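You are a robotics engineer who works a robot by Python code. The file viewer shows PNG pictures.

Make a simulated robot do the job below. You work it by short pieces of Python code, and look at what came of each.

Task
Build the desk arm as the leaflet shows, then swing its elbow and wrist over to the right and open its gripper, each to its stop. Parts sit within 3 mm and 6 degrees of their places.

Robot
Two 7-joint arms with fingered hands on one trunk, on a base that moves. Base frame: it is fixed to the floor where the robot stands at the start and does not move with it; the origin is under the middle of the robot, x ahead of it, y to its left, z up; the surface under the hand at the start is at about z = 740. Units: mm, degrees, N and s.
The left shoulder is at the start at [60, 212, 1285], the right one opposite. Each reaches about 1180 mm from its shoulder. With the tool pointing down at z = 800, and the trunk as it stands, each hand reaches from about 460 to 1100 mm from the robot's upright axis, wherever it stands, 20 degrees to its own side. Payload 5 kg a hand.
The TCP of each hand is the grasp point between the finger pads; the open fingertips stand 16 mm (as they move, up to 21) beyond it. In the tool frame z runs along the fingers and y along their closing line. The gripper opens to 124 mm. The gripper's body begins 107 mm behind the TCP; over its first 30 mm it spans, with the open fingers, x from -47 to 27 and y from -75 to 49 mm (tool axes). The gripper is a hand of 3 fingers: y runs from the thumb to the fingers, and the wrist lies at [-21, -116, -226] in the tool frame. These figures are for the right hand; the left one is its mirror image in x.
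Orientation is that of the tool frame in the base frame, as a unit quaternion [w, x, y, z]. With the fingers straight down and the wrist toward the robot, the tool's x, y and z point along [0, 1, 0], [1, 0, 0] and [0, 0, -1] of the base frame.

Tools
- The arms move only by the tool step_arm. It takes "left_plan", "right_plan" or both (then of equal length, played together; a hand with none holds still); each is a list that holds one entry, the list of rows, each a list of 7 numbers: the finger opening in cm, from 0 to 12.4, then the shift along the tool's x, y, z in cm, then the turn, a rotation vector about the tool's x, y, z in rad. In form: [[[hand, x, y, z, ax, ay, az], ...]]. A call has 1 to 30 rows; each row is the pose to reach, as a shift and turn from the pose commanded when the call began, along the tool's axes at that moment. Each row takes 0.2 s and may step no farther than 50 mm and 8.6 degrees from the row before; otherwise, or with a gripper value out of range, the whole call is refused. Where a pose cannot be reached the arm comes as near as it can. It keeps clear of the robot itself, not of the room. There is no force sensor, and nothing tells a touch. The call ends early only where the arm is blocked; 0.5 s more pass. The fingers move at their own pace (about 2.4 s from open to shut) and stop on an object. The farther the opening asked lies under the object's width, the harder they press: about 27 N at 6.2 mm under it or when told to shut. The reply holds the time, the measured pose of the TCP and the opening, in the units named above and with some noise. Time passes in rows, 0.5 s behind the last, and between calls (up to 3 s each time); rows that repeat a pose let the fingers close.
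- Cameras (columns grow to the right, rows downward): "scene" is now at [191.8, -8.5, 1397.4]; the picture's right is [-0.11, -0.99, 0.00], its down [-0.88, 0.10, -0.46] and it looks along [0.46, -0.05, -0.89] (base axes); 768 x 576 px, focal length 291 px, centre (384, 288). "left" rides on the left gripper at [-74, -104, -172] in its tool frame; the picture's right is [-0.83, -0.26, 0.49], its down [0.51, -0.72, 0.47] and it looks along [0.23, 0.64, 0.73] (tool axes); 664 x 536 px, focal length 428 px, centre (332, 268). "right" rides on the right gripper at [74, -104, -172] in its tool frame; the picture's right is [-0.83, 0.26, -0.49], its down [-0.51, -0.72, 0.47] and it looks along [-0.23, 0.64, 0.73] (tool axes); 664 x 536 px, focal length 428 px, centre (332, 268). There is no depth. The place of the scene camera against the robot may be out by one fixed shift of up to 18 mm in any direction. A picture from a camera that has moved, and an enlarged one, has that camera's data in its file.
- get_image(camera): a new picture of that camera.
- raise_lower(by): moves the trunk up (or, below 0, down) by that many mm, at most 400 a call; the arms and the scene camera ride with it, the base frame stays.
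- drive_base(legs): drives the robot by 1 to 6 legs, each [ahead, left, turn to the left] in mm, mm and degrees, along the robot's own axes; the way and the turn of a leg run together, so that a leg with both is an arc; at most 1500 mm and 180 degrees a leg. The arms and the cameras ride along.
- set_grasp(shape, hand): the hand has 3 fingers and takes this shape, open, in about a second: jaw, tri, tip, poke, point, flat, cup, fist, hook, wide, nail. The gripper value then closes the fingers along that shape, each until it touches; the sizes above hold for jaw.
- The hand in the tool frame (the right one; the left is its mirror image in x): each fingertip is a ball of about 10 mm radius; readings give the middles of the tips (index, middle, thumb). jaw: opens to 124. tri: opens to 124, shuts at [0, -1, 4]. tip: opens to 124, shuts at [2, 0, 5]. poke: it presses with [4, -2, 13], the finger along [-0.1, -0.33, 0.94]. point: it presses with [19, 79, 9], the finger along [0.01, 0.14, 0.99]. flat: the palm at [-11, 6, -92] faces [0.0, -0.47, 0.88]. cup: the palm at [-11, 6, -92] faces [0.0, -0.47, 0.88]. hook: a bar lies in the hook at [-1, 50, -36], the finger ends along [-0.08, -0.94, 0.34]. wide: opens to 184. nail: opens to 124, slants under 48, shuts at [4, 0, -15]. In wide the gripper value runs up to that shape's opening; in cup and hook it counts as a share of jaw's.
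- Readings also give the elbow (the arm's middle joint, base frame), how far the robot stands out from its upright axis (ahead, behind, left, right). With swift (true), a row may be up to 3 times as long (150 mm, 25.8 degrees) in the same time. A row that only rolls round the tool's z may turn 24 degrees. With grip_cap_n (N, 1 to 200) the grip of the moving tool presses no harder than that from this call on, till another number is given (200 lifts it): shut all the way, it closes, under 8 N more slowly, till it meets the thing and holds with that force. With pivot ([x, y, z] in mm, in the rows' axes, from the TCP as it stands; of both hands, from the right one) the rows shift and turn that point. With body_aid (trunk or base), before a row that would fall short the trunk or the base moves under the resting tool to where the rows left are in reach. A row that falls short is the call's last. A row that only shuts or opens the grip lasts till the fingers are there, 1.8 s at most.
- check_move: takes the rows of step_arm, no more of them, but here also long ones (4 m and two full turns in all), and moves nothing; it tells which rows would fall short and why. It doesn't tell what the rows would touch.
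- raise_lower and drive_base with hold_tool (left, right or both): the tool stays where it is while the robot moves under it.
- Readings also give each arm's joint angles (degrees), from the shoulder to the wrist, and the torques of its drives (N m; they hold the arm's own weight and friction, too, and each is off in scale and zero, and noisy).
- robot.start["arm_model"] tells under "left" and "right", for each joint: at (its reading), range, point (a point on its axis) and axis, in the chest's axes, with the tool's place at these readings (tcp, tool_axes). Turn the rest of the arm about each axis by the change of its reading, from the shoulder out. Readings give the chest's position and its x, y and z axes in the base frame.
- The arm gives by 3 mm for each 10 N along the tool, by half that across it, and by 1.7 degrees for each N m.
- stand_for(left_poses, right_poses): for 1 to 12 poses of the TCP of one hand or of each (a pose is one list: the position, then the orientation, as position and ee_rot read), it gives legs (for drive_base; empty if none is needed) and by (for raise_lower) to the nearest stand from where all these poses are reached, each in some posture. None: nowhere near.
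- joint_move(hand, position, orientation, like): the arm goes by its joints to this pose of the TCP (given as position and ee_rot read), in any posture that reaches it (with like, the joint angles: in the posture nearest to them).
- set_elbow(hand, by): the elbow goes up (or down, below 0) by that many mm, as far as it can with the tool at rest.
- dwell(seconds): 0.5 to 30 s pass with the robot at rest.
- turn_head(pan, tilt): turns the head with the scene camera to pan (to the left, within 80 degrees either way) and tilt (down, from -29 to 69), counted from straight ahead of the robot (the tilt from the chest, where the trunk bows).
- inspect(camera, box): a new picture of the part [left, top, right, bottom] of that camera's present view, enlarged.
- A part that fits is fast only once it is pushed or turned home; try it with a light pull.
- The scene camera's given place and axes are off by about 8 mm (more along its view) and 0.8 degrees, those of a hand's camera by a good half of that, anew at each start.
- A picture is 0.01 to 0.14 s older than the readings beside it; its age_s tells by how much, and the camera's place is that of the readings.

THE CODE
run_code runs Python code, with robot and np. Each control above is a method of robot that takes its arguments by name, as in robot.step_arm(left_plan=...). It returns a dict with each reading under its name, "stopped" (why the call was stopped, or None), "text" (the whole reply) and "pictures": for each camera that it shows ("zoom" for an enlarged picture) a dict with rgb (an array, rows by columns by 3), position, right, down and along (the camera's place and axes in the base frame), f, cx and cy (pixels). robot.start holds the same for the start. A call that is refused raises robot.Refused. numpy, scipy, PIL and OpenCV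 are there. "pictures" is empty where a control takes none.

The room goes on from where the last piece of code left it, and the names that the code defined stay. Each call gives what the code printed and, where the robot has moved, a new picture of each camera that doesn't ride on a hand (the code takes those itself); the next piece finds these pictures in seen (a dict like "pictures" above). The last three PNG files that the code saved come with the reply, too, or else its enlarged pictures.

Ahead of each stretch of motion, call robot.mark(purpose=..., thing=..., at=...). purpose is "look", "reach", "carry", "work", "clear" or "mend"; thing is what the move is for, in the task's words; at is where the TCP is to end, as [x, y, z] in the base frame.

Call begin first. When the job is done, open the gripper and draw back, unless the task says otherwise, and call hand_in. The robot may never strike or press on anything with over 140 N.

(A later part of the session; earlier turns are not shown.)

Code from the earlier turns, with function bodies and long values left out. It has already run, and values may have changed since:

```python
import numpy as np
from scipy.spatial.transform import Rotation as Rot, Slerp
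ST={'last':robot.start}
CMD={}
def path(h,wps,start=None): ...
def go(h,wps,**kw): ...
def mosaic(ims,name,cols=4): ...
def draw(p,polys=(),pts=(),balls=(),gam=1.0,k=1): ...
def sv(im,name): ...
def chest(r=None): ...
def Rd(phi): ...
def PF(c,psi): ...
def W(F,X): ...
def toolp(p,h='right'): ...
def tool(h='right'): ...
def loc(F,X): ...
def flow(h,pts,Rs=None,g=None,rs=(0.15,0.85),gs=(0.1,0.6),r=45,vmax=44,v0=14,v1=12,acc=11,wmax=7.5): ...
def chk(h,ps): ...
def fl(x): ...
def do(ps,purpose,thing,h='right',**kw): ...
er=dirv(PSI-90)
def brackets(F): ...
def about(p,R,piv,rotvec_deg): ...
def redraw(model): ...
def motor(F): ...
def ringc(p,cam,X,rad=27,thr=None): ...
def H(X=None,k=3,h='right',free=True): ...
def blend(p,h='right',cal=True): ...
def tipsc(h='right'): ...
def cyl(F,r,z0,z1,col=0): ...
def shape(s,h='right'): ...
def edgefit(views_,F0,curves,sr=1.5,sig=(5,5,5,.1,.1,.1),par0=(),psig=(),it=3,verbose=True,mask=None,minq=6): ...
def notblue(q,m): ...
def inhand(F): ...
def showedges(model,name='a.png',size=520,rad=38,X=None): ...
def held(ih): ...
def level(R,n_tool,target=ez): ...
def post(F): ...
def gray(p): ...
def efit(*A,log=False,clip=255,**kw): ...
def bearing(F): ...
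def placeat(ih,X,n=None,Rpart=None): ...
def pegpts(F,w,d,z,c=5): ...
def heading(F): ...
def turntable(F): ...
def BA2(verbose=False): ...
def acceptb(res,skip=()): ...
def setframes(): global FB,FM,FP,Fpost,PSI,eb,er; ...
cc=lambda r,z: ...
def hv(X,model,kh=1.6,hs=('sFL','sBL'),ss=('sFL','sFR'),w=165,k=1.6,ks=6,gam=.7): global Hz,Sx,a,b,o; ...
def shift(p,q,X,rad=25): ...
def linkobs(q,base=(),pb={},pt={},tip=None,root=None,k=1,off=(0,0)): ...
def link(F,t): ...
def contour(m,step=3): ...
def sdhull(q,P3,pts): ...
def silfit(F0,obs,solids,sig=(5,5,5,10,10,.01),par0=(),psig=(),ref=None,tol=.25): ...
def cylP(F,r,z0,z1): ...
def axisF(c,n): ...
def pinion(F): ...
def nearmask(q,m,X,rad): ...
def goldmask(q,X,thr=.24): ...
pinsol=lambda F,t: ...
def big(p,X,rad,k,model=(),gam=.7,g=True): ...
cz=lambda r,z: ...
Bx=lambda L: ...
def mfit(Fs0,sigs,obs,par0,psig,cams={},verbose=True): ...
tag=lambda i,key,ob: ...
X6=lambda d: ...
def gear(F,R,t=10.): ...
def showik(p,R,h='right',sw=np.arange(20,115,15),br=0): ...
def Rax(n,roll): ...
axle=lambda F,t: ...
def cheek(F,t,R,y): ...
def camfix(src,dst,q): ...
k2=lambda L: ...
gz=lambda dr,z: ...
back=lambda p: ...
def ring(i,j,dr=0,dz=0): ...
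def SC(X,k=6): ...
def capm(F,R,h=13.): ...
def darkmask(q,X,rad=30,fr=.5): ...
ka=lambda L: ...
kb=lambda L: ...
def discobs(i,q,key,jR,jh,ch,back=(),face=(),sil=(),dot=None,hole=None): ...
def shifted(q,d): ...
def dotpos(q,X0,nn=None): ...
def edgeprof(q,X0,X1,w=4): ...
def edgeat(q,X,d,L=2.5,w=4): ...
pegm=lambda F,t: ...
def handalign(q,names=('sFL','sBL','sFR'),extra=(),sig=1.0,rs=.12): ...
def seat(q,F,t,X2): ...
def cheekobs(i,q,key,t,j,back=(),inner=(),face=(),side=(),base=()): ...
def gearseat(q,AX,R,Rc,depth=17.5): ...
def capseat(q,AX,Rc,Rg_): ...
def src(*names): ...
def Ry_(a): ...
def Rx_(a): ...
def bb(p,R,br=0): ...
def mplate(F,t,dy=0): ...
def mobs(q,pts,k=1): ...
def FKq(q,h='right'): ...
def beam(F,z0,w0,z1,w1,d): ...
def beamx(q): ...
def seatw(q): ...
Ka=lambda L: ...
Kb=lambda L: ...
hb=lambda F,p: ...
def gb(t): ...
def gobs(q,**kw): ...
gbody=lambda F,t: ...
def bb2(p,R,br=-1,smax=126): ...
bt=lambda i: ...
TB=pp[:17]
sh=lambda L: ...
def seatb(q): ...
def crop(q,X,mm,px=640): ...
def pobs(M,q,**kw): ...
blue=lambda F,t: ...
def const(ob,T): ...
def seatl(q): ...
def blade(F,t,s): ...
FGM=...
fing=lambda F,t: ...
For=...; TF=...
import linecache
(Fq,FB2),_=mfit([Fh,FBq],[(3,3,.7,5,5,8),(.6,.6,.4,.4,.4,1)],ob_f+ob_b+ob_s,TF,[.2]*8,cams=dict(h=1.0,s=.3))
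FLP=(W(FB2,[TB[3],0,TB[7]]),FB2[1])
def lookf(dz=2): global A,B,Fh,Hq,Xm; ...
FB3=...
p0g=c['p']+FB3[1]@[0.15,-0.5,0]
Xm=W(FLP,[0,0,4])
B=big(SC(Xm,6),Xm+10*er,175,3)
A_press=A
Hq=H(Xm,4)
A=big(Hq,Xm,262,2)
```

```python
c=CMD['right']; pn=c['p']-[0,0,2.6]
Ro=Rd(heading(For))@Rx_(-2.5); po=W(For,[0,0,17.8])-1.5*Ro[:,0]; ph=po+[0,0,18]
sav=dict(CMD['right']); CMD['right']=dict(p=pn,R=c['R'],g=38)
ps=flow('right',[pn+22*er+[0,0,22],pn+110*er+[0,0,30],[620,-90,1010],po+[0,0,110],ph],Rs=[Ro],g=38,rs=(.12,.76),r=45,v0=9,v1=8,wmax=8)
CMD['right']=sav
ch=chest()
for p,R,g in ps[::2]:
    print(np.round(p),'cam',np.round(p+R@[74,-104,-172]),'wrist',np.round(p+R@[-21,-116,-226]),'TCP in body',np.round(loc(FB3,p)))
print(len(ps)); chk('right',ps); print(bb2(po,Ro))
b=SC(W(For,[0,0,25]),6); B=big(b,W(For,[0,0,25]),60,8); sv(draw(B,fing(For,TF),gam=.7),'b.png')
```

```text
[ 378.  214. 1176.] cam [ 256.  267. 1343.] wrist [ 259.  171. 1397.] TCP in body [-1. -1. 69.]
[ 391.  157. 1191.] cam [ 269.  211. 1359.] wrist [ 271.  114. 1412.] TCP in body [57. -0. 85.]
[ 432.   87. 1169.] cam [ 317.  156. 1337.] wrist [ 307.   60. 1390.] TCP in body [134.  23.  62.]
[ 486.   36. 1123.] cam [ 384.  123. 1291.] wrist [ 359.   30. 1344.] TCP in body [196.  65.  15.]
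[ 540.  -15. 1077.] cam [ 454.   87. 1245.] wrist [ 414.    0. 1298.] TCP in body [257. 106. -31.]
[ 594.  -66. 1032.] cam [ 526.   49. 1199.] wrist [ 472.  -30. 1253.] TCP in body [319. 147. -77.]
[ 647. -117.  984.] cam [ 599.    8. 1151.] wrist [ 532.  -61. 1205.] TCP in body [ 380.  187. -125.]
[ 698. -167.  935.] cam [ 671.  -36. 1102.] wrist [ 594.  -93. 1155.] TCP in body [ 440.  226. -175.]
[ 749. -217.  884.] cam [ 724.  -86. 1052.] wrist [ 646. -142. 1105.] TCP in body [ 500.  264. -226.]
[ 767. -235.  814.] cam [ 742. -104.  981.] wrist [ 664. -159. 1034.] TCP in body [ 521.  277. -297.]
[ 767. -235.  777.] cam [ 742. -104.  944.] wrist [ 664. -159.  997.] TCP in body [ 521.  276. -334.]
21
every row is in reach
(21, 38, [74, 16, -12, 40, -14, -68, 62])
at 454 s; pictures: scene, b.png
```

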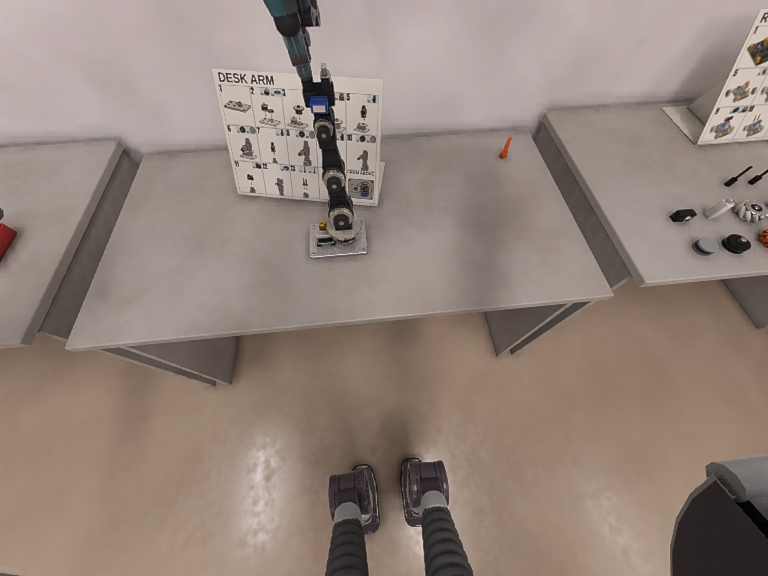

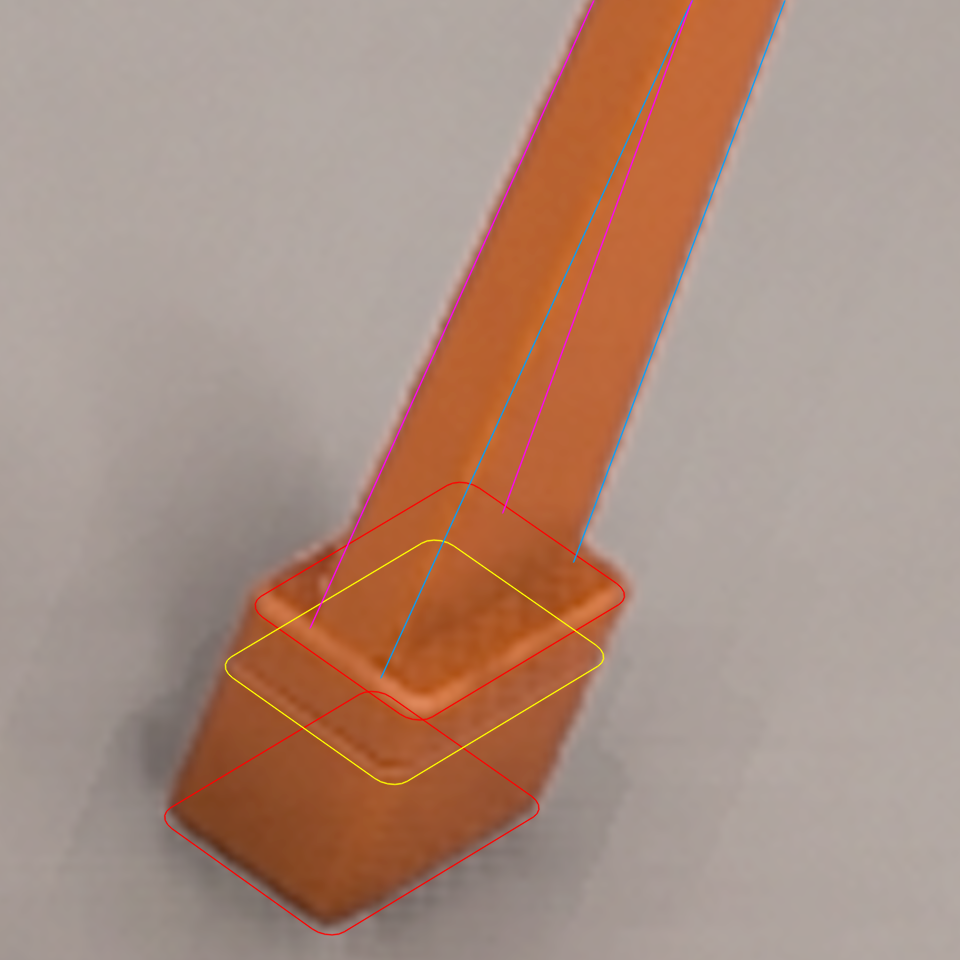

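```python
robot.mark(purpose='clear',thing='green finger',at=fl(pn+22*er+[0,0,22]))
go('right',[dict(p=pn,g=38,n=3)],quiet=True); print(ST['last']['right_gripper_width'])
ps=flow('right',[pn+22*er+[0,0,22],pn+110*er+[0,0,30],[620,-90,1010],po+[0,0,120],ph],Rs=[Ro],g=38,rs=(.12,.76),r=45,v0=9,v1=8,wmax=8)
do(ps,'reach','orange finger'); print(ST['last']['right_fingertips'])
Xo=W(For,[0,0,22]); A=big(H(Xo,2.6),Xo,262,2); B=big(SC(Xo,6),Xo,100,5)
Xg=W(FB3,[0,0,55]); Bg=big(SC(Xg,4),Xg,262,2)
sv(draw(A,fing(For,TF),gam=.6),'a.png'); sv(draw(B,fing(For,TF),gam=.7),'b.png'); sv(draw(Bg,gbody(FB3,TB)+fing((W(FB3,[TB[3],0,TB[7]+.3]),FB3[1]),TF),gam=.55),'c.png')
```

```text
39.6
every row is in reach
right tcp [ 766.11 -233.98  778.78] err [-0.49  1.11  2.14] (read [-0.2  -1.11 -0.74] ) aerr [-0.05  0.1  -0.05] w 39.6 q [ 97.  31. -99.  42.  50. -61.  90.]
[[1.1, 28.0, 3.8], [-13.3, -4.1, -56.9], [-0.5, -29.5, 2.9]]
at 461 s; pictures: scene, a.png, b.png, c.png
```

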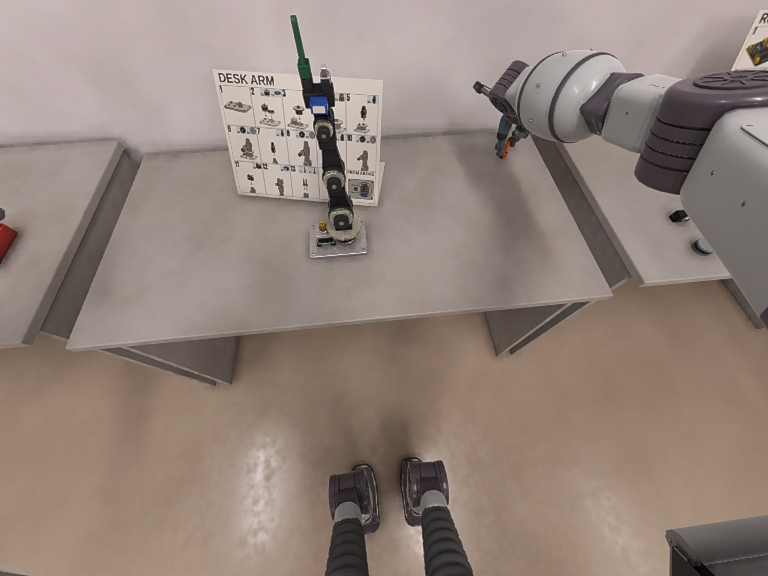

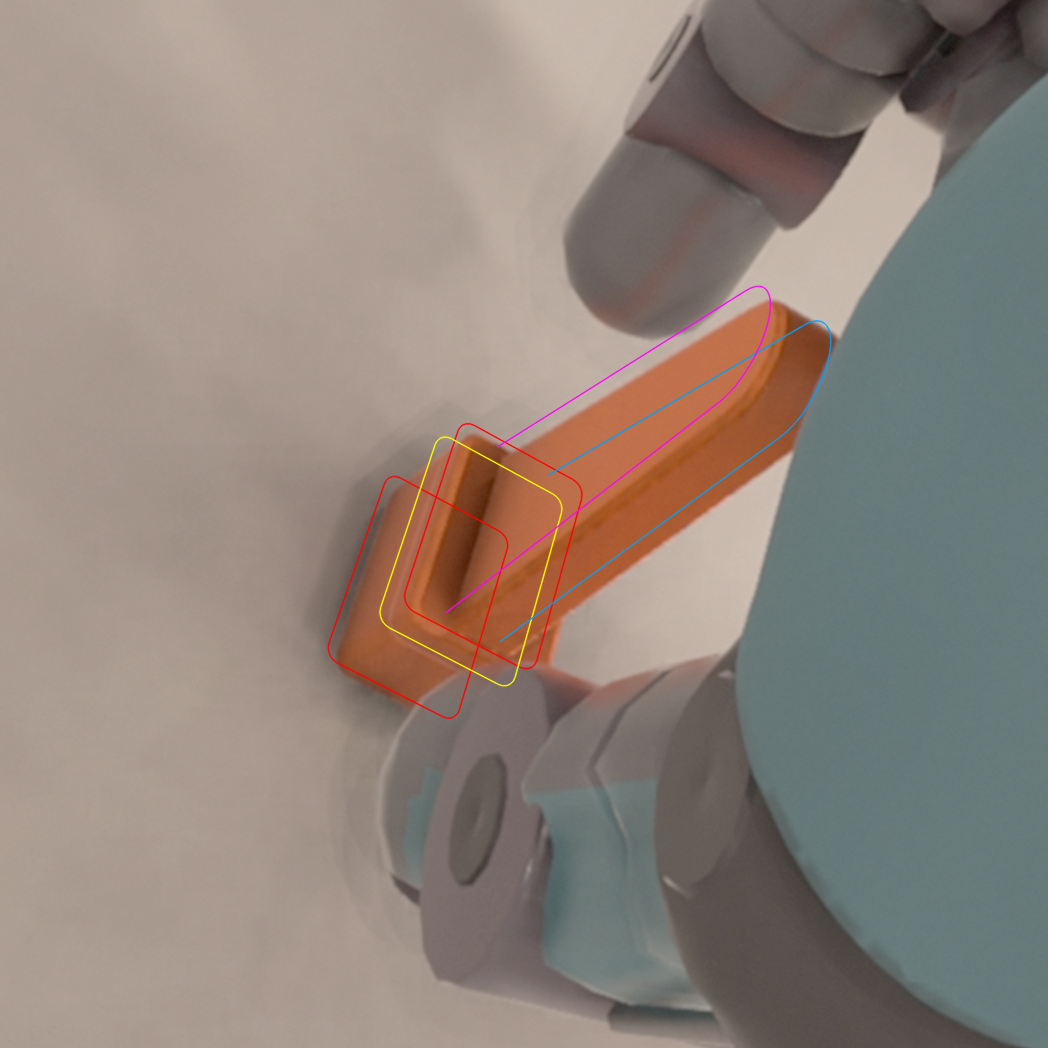

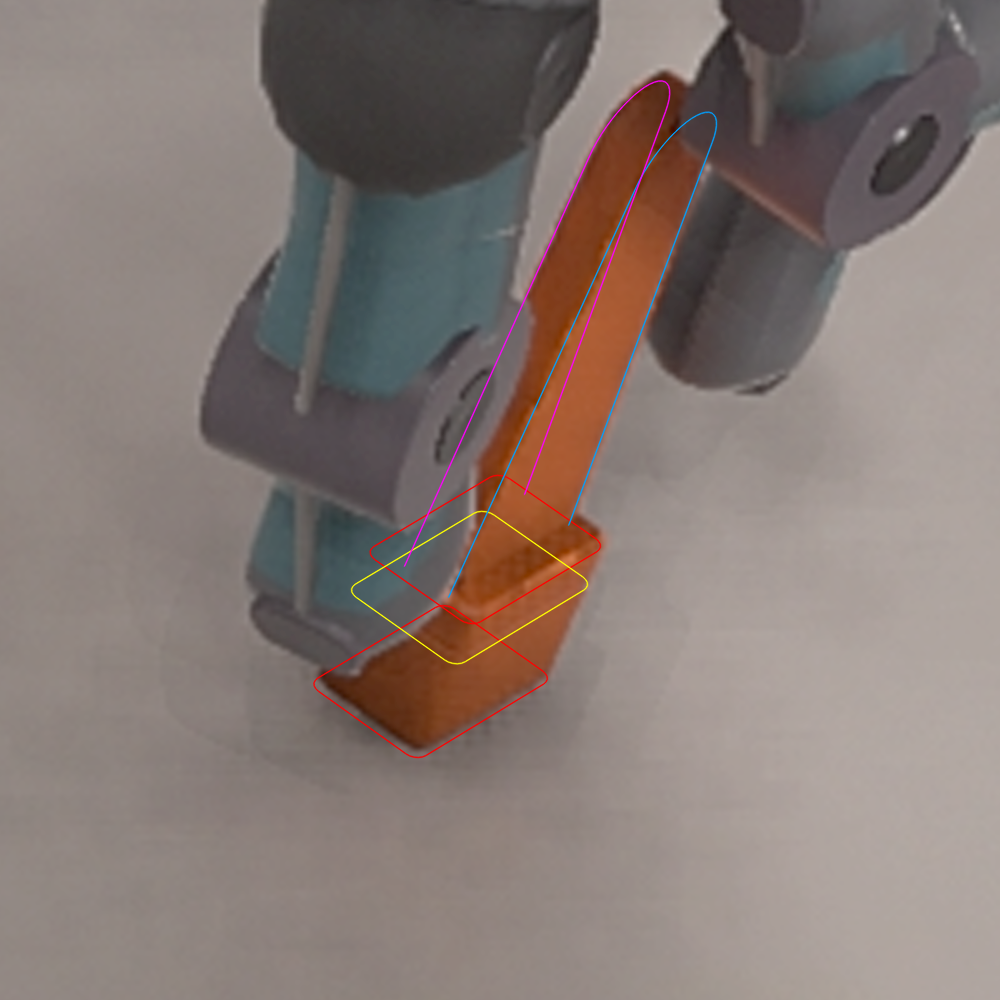

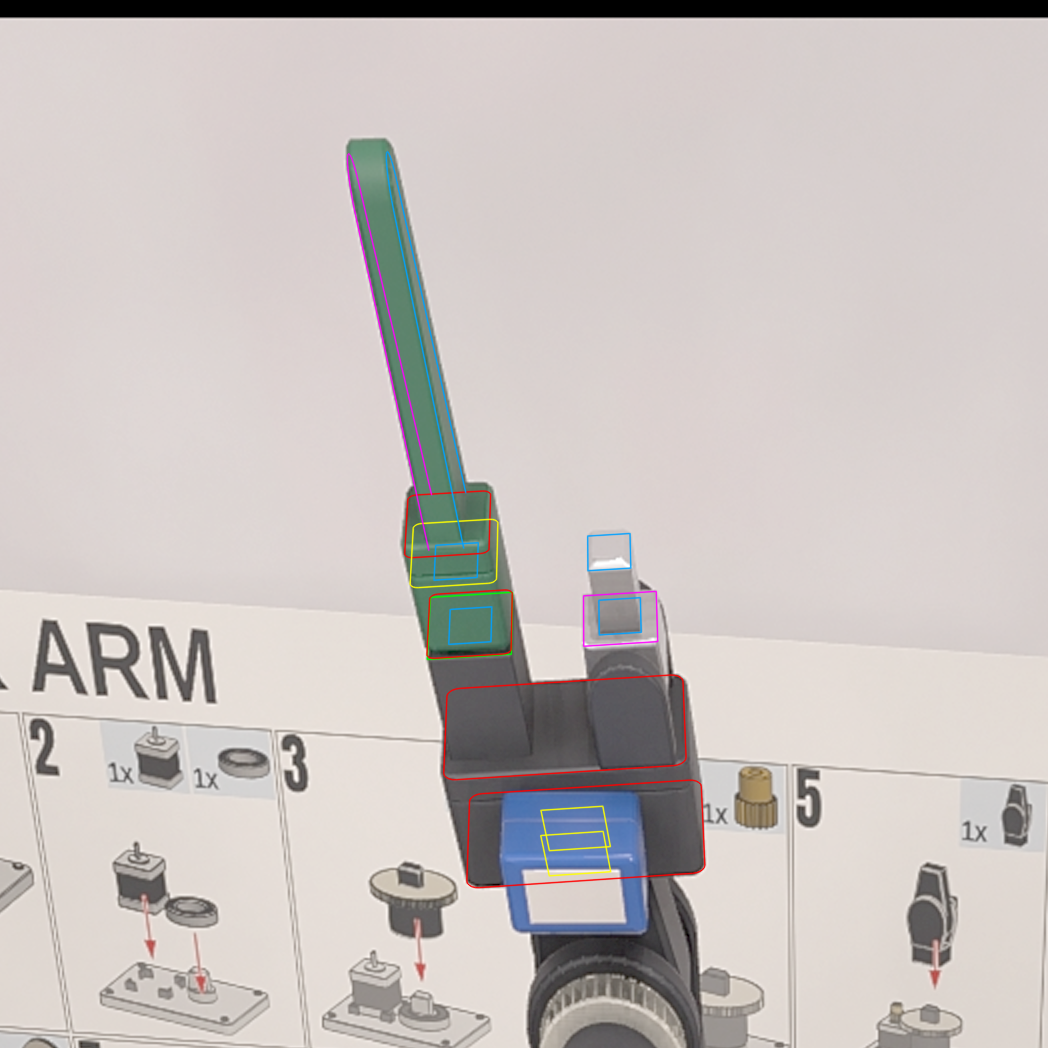

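```python
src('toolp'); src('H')
print(np.round(np.array([tool('right')[0]-CMD['right']['p'] for _ in range(5)]),2))
OA=dict(base=[(396,495),(365,580),(338,655),(345,672),(385,693)],top=[(468,441),(480,435),(440,530),(414,605),(422,622),(480,652),(560,625)],root={3:(508,456),0:(457,617)},fm=[(560,424),(660,362),(755,308),(775,301),(784,320),(770,365),(735,410),(600,512),(500,585)],fp=[(570,610),(680,532),(790,452)])
tp=toolp(A,'right') if 'position' in A else None
(Fo2,),_=mfit([For],[(4,4,.2,.05,.05,5)],tag(0,'h',pobs(FGM,A,**OA)),TF,[.2]*8,cams={})
print('in cam-tool frame',tp[1].T@(Fo2[0]-tp[0]),'cmd',inhand(Fo2)[0],'tp-cmd',tp[0]-CMD['right']['p'])
```

```text
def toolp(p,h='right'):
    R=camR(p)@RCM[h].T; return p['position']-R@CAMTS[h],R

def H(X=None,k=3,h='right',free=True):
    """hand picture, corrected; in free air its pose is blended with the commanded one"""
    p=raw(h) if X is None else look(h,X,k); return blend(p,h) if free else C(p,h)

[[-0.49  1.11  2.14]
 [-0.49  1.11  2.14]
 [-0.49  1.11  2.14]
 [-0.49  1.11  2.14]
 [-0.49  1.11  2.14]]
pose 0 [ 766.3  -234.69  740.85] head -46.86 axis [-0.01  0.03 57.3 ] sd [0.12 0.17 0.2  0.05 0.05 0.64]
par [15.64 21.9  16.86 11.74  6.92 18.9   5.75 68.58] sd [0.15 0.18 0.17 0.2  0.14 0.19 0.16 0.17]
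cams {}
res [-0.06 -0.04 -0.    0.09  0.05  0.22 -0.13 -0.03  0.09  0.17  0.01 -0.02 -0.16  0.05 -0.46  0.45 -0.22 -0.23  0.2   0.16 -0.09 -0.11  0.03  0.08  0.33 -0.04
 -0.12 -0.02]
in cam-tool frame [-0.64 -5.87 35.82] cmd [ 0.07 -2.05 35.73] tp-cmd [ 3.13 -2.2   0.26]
at 461 s; pictures: none, as the robot has not moved
```

```python
For=(For[0]*.15+Fo2[0]*.85,PF([0,0,0],-46.5)[1])
Ro=Rd(heading(For))@Rx_(-2.5); po2=W(For,[0,0,18.3])-1.5*Ro[:,0]
do(path('right',[dict(p=po2+[0,0,5],R=Ro,v=7),dict(p=po2,g=31,n=2)]),'reach','orange finger'); print(ST['last']['right_fingertips'])
go('right',[dict(g=24,n=1),dict(g=12,n=3)],grip_cap_n=18); print(ST['last']['right_fingertips'])
do(path('right',[dict(p=po2+[0,0,5],n=1),dict(p=po2+[0,0,25],v=10)]),'carry','orange finger'); print(ST['last']['right_fingertips'])
c=CMD['right']; Fh=(c['p']+c['R']@[1.5,0,0]-[0,0,18.3],For[1])
Xo=W(Fh,[0,0,28]); A=big(H(Xo,3.2),W(Fh,[0,0,30]),262,2); B=big(SC(Xo,6),W(Fh,[0,0,25]),100,5)
sv(draw(A,[],gam=.6),'a.png'); sv(draw(B,fing(Fh,TF),gam=.7),'b.png'); sv(draw(A,fing(Fh,TF),gam=.6),'c.png')
```

```text
every row is in reach
right tcp [ 764.95 -234.6   757.74] err [-0.47  1.03 -1.41] (read [-0.02 -0.27 -1.24] ) aerr [-0.06 -0.02  0.04] w 32.9 q [ 95.  30. -99.  39.  50. -60.  90.]
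[[1.1, 25.3, 3.8], [-13.1, -5.3, -56.4], [0.3, -26.4, 3.9]]
right tcp [ 764.99 -234.82  757.76] err [-0.43  0.81 -1.38] (read [-0.02 -0.47 -1.14] ) aerr [-0.06 -0.04  0.03] w 20.5 q [ 95.  30. -99.  39.  50. -60.  90.]
[[2.0, 18.0, 3.9], [-12.2, -4.2, -67.3], [0.1, -17.7, 2.9]]
every row is in reach
right tcp [ 765.46 -235.05  783.33] err [ 0.04  0.58 -0.81] (read [ 0.38  0.93 -1.34] ) aerr [-0.09 -0.09  0.13] w 20.5 q [ 97.  31. -98.  43.  50. -62.  90.]
[[2.0, 18.0, 3.9], [-12.0, -1.8, -71.2], [0.1, -17.7, 2.9]]
at 465 s; pictures: scene, a.png, b.png, c.png
```

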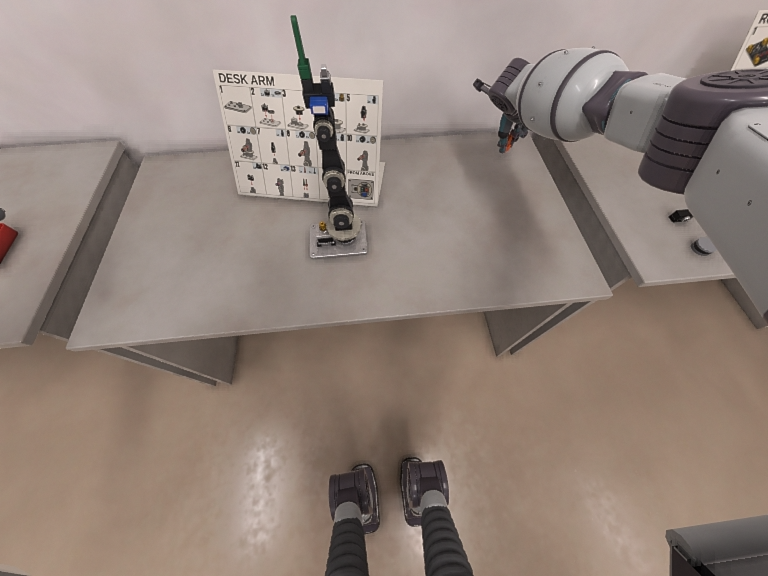

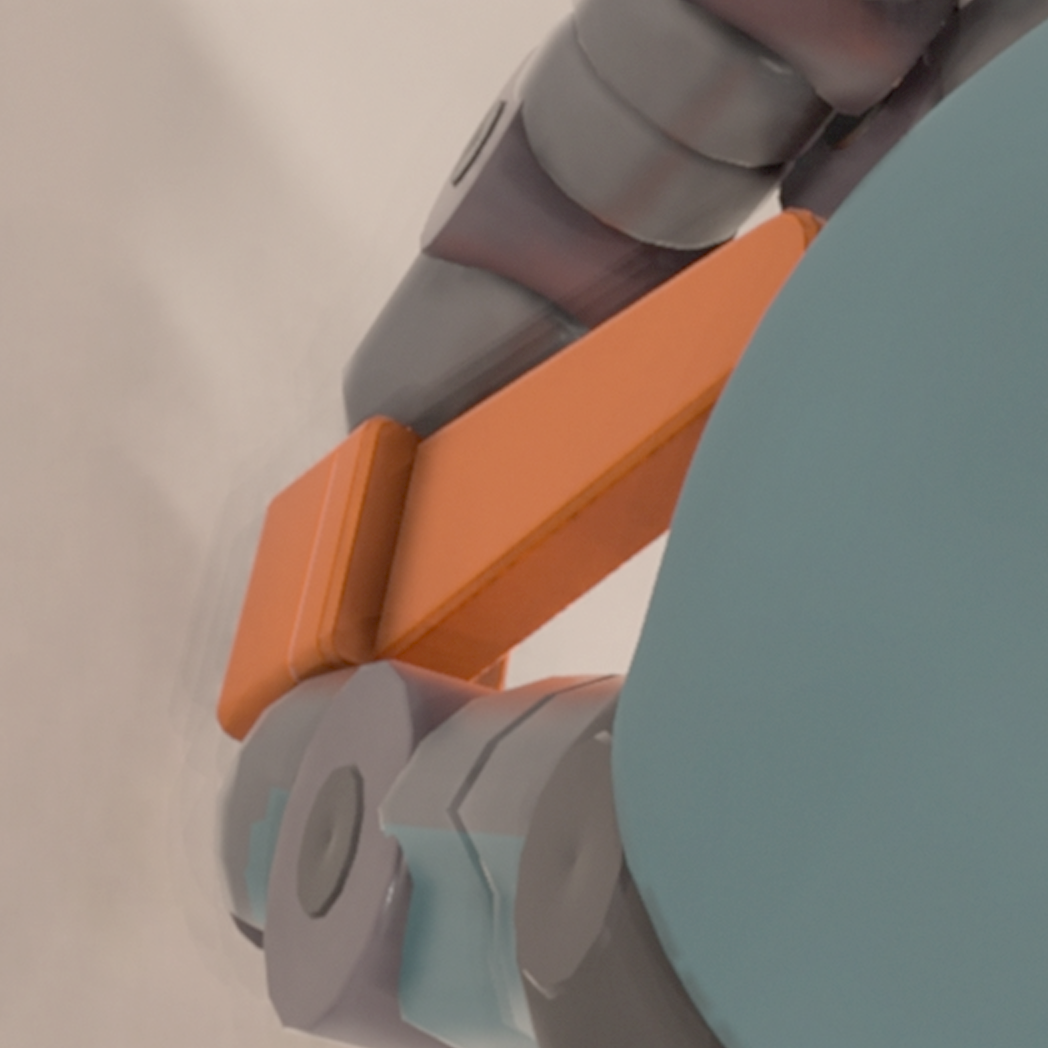

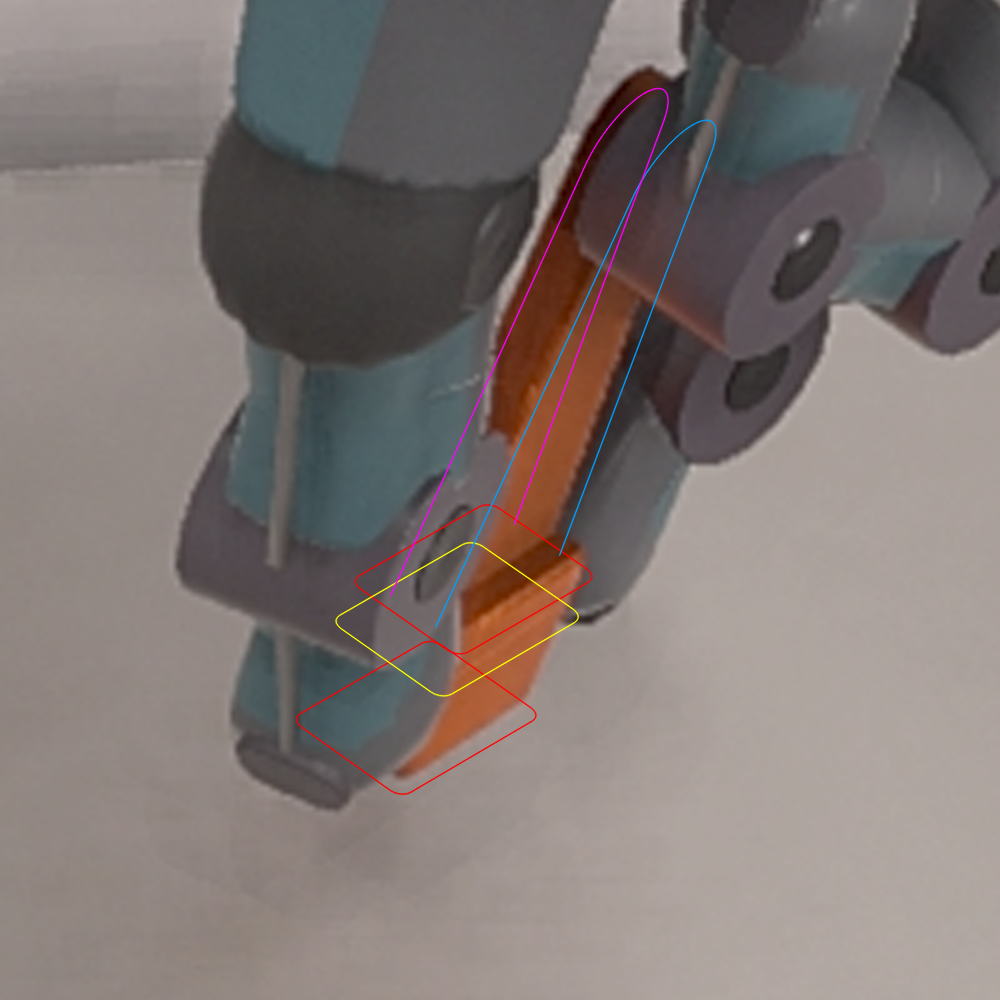

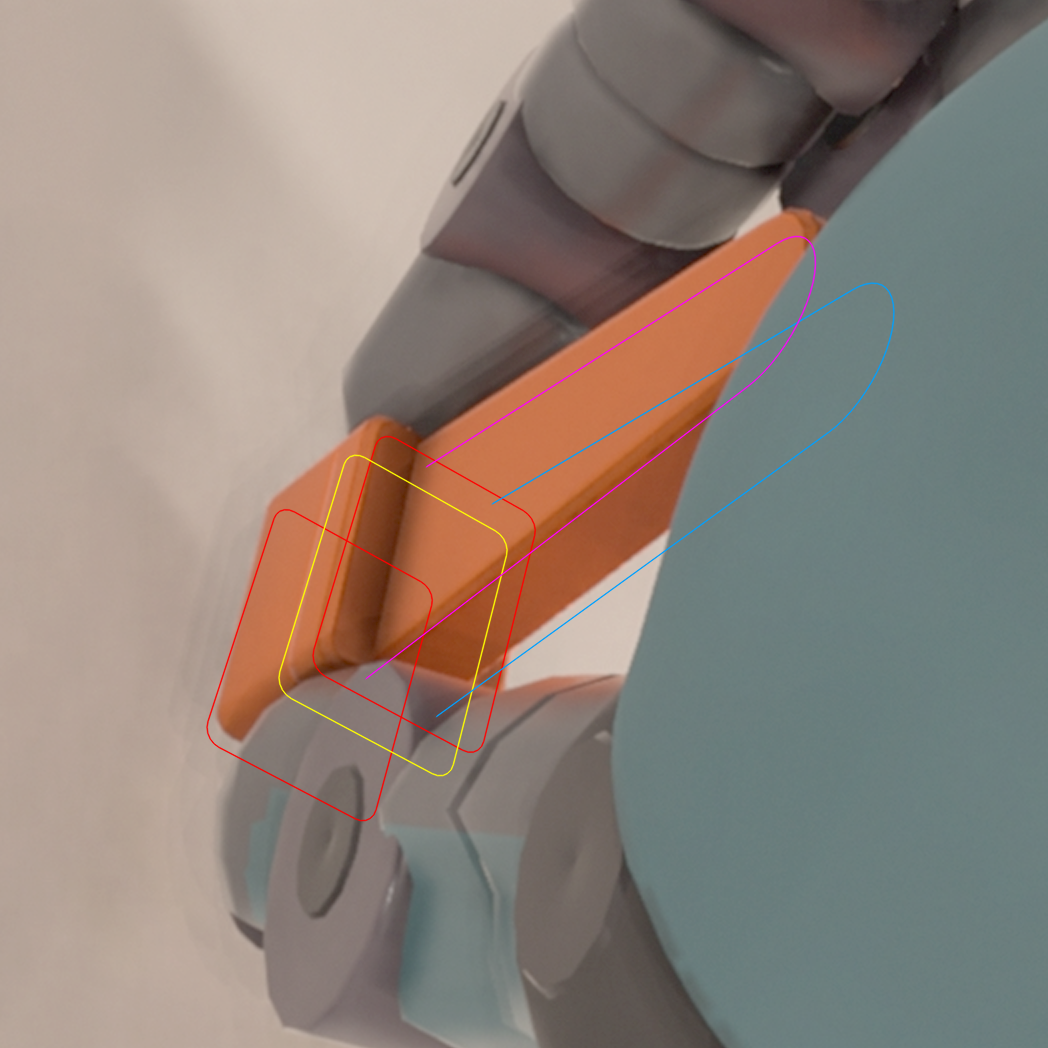

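```python
OA1=dict(base=[(270,503),(243,610),(218,712),(225,731),(240,740)],seam=[(336,456),(312,565),(290,665),(298,680)],top=[(368,425),(382,416),(410,430),(345,535),(322,640),(330,656),(507,668)],root={3:(420,441),0:(376,654)},fm=[(435,428),(600,325),(745,233),(790,210),(808,225),(725,372),(560,512),(395,645)],fp=[(668,530),(585,592),(510,650)])
ob=tag(0,'h',pobs(FGM,A,**OA1))+tag(0,'s',pobs(FGM,B,base=[(405,776),(460,740),(520,703)],top=[(582,548),(578,568),(520,602),(465,636)],fm=[(500,320),(560,185),(600,110),(650,68)],fp=[(555,520),(600,400)]))
(Fq,),_=mfit([(Fh[0]+[0,0,1.2],Fh[1])],[(3,3,.6,4,4,6)],ob,TF,[.2]*8,cams=dict(h=.3,s=1.2))
ih=inhand(Fq); print(ih[0],np.degrees(Rot.from_matrix(Fh[1].T@Fq[1]).as_rotvec()))
# body seen anew with the hand away
Xg=W(FB3,[10,0,40]); Bg=big(SC(Xg,6),Xg,175,3); sv(draw(Bg,gbody(FB3,TB),gam=.5),'b.png')
FRP=(W(FB3,[TB[4],0,TB[7]]),FB3[1])
p1,R1=placeat(ih,W(FRP,[0,0,15.5]),Rpart=FB3[1]); print(p1,bb2(p1,R1))
c=CMD['right']
ps=flow('right',[np.r_[c['p'][:2],860],[600,-70,1060],p1+110*er+[0,0,22],p1+[0,0,22],p1],Rs=[R1],rs=(.15,.8),r=45,v0=10,v1=6,vmax=40,acc=8)
for p,R,g in ps[-9:]: print(np.round(p),'base in body',np.round(loc(FB3,p+R@ih[0]),1))
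print(len(ps)); chk('right',ps)
sv(draw(A,fing(Fq,TF),gam=.6),'a.png')
```

```text
pose 0 [ 767.73 -235.15  766.91] head -42.63 axis [ 0.41  0.3  57.3 ] sd [0.37 0.47 0.51 0.29 0.19 0.49]
par [15.74 21.78 16.78 11.78  7.02 18.95  5.65 68.45] sd [0.18 0.17 0.14 0.17 0.16 0.18 0.2  0.21]
cams {'h': array([0.  , 0.06, 0.03]), 's': array([-0.27, -1.29,  0.09])}
res [-0.03 -0.01 -0.01  0.04  0.13  0.07 -0.05 -0.05 -0.06  0.18 -0.02 -0.22  0.03  0.03 -0.06  0.1  -0.14  0.05 -0.31  0.44 -0.44 -0.07  0.15  0.22  0.11  0.48
  0.03  0.03 -0.15 -0.05 -0.1  -0.12 -0.39  0.05  0.    0.73  0.15  0.02  0.18  0.08 -0.2   0.06 -0.1  -0.04]
[ 2.    0.49 17.27] [-0.08 -0.5   3.87]
[ 381.37  196.79 1178.35] (105, 29, [135, 29, -100, 115, 67, -83, 92])
[ 489.   21. 1140.] base in body [209.1  66.1  15.2]
[ 462.   43. 1160.] base in body [181.6  44.7  34.9]
[ 435.   66. 1179.] base in body [154.   23.3  54.7]
[ 411.   93. 1195.] base in body [121.5   6.5  70.3]
[ 397.  130. 1200.] base in body [83.1  0.3 76.1]
[ 389.  162. 1200.] base in body [49.5  0.2 76.4]
[ 383.  187. 1200.] base in body [23.8  0.2 76.4]
[ 381.  197. 1188.] base in body [14.2  0.1 64.2]
[ 381.  197. 1178.] base in body [14.1 -0.  54.5]
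23
every row is in reach
at 465 s; pictures: scene, b.png, a.png
```

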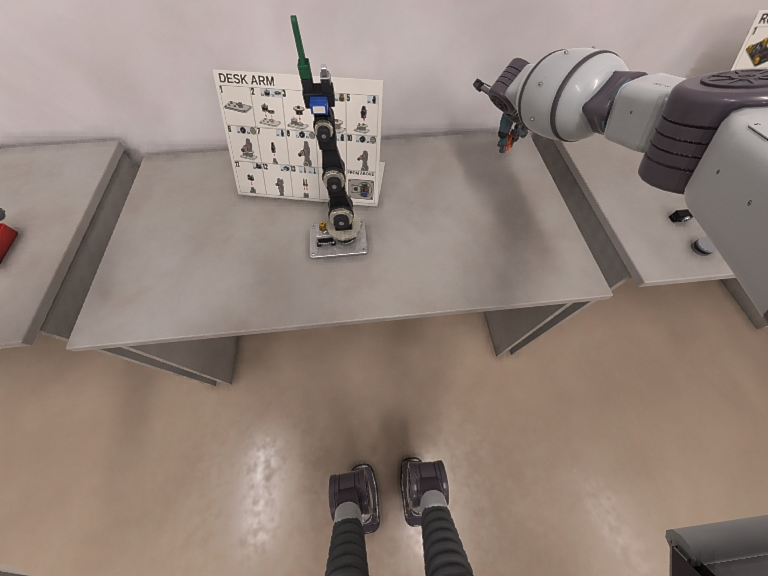

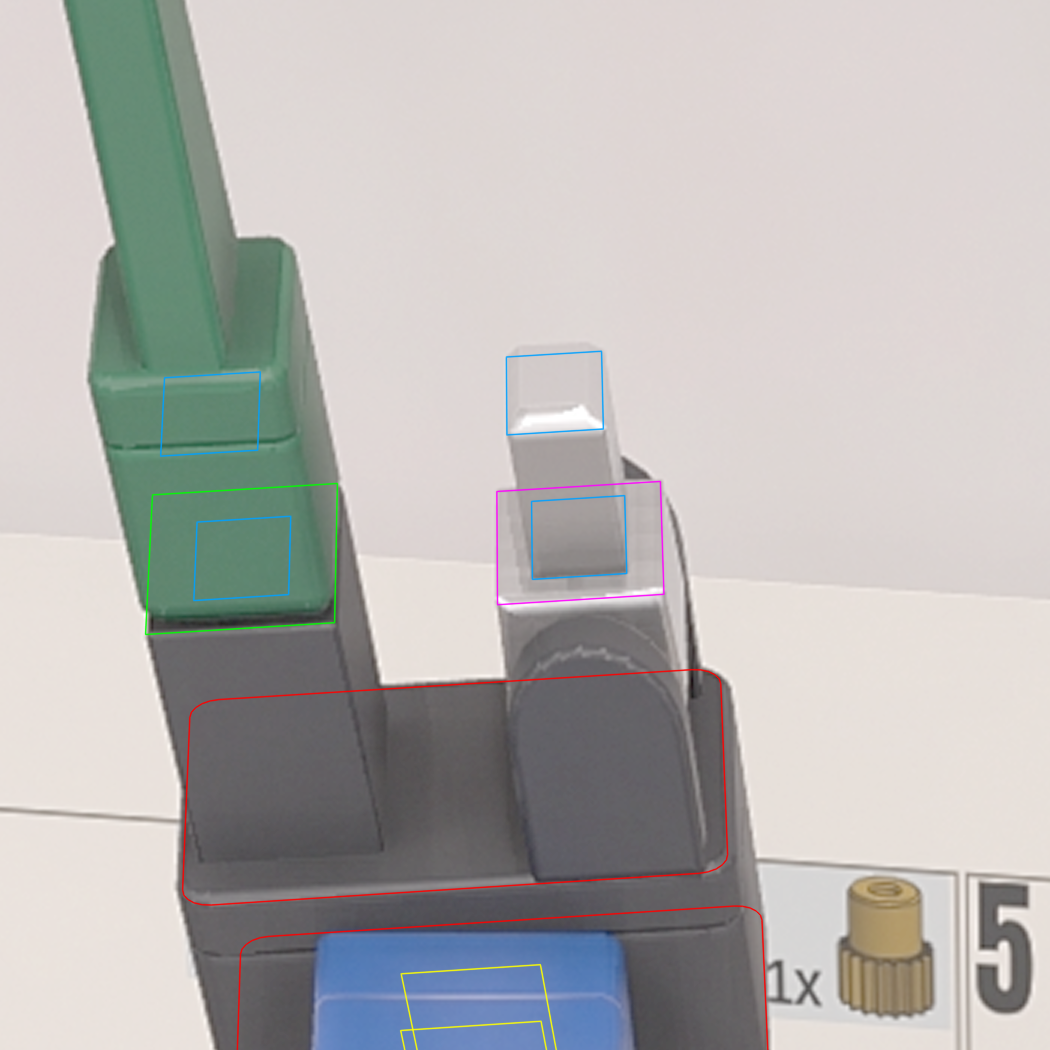

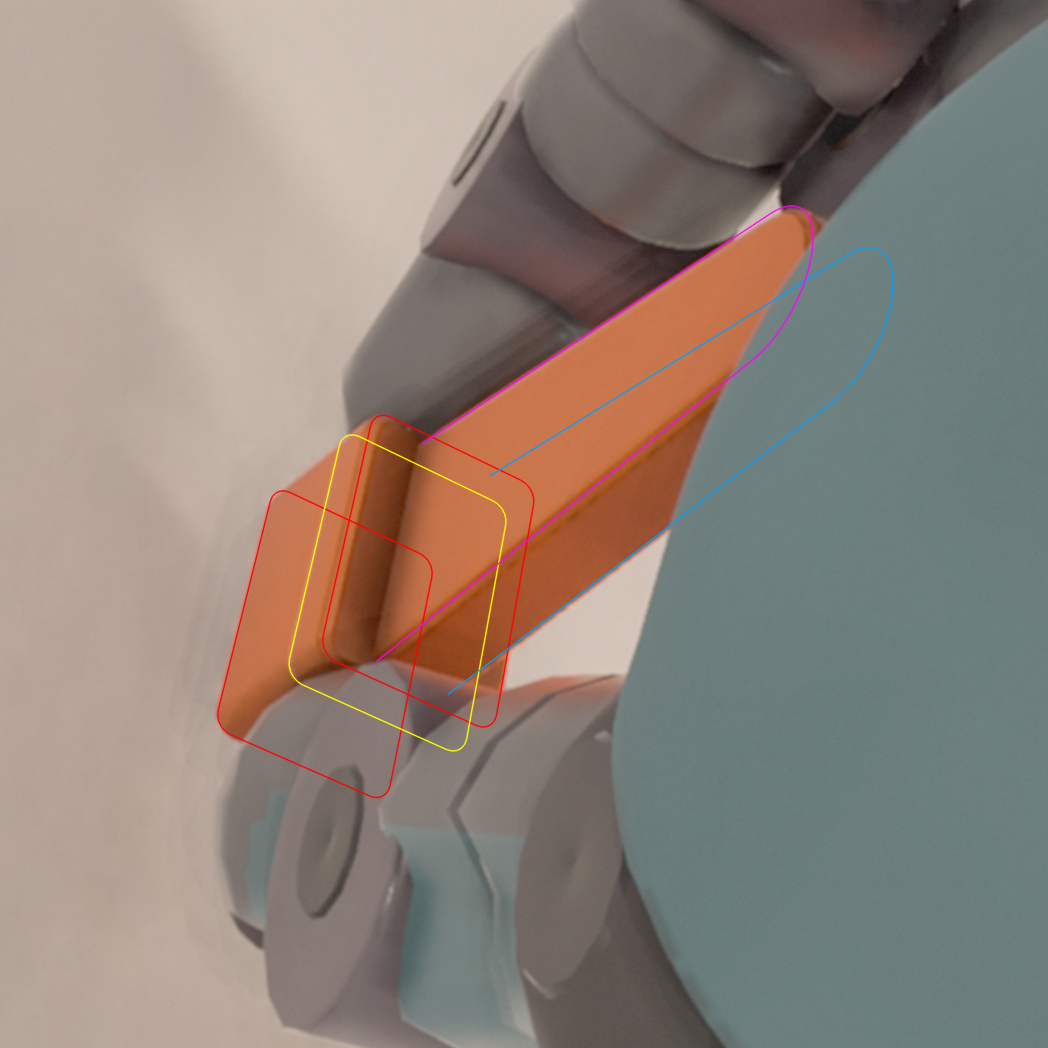

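```python
ps=flow('right',[np.r_[c['p'][:2],860],[600,-70,1060],p1+110*er+[0,0,24],p1+[0,0,24],p1],Rs=[R1],rs=(.15,.8),r=45,v0=10,v1=4,vmax=40,acc=6)
do(ps,'carry','orange finger'); print(ST['last']['right_fingertips'])
def lookf(dz=2,k=3.2):
    global Fh,Xm,A,B,Hq
    Fh=held(ih); Xm=W(Fh,[0,0,dz])
    Hh=H(Xm,1.5); Hh2=handalign(Hh,('sFL','sBL','sFR'),sig=1.2,rs=.12)
    Hq=camfix(Hh,Hh2,H(Xm,k)); b=SC(Xm,6)
    A=big(Hq,Xm,262,2); B=big(b,Xm-[0,0,8]-10*er,175,3)
lookf()
FG=(W(FB3,[TB[3],0,TB[7]+1]),FB3[1])
sv(draw(A,[],gam=.5),'a.png'); sv(draw(B,fing(Fh,TF)+gbody(FB3,TB),gam=.55),'b.png'); sv(draw(A,fing(Fh,TF)+fing(FG,TF)+gbody(FB3,TB),gam=.5),'c.png')
```

```text
every row is in reach
right tcp [ 380.49  198.46 1179.51] err [-0.87  1.66  1.17] (read [-0.87 -0.29  0.65] ) aerr [-0.09  0.05 -0.12] w 21.3 q [125.  30. -90. 114.  62. -90.  89.]
[[3.8, 17.8, 3.4], [-12.0, -1.8, -71.2], [0.1, -17.7, 2.9]]
miss sFR None
cam shift [-1.03  0.07  1.49  0.02  0.05 -0.09] res [-0.08  0.04  0.09 -0.04]
at 471 s; pictures: scene, a.png, b.png, c.png
```

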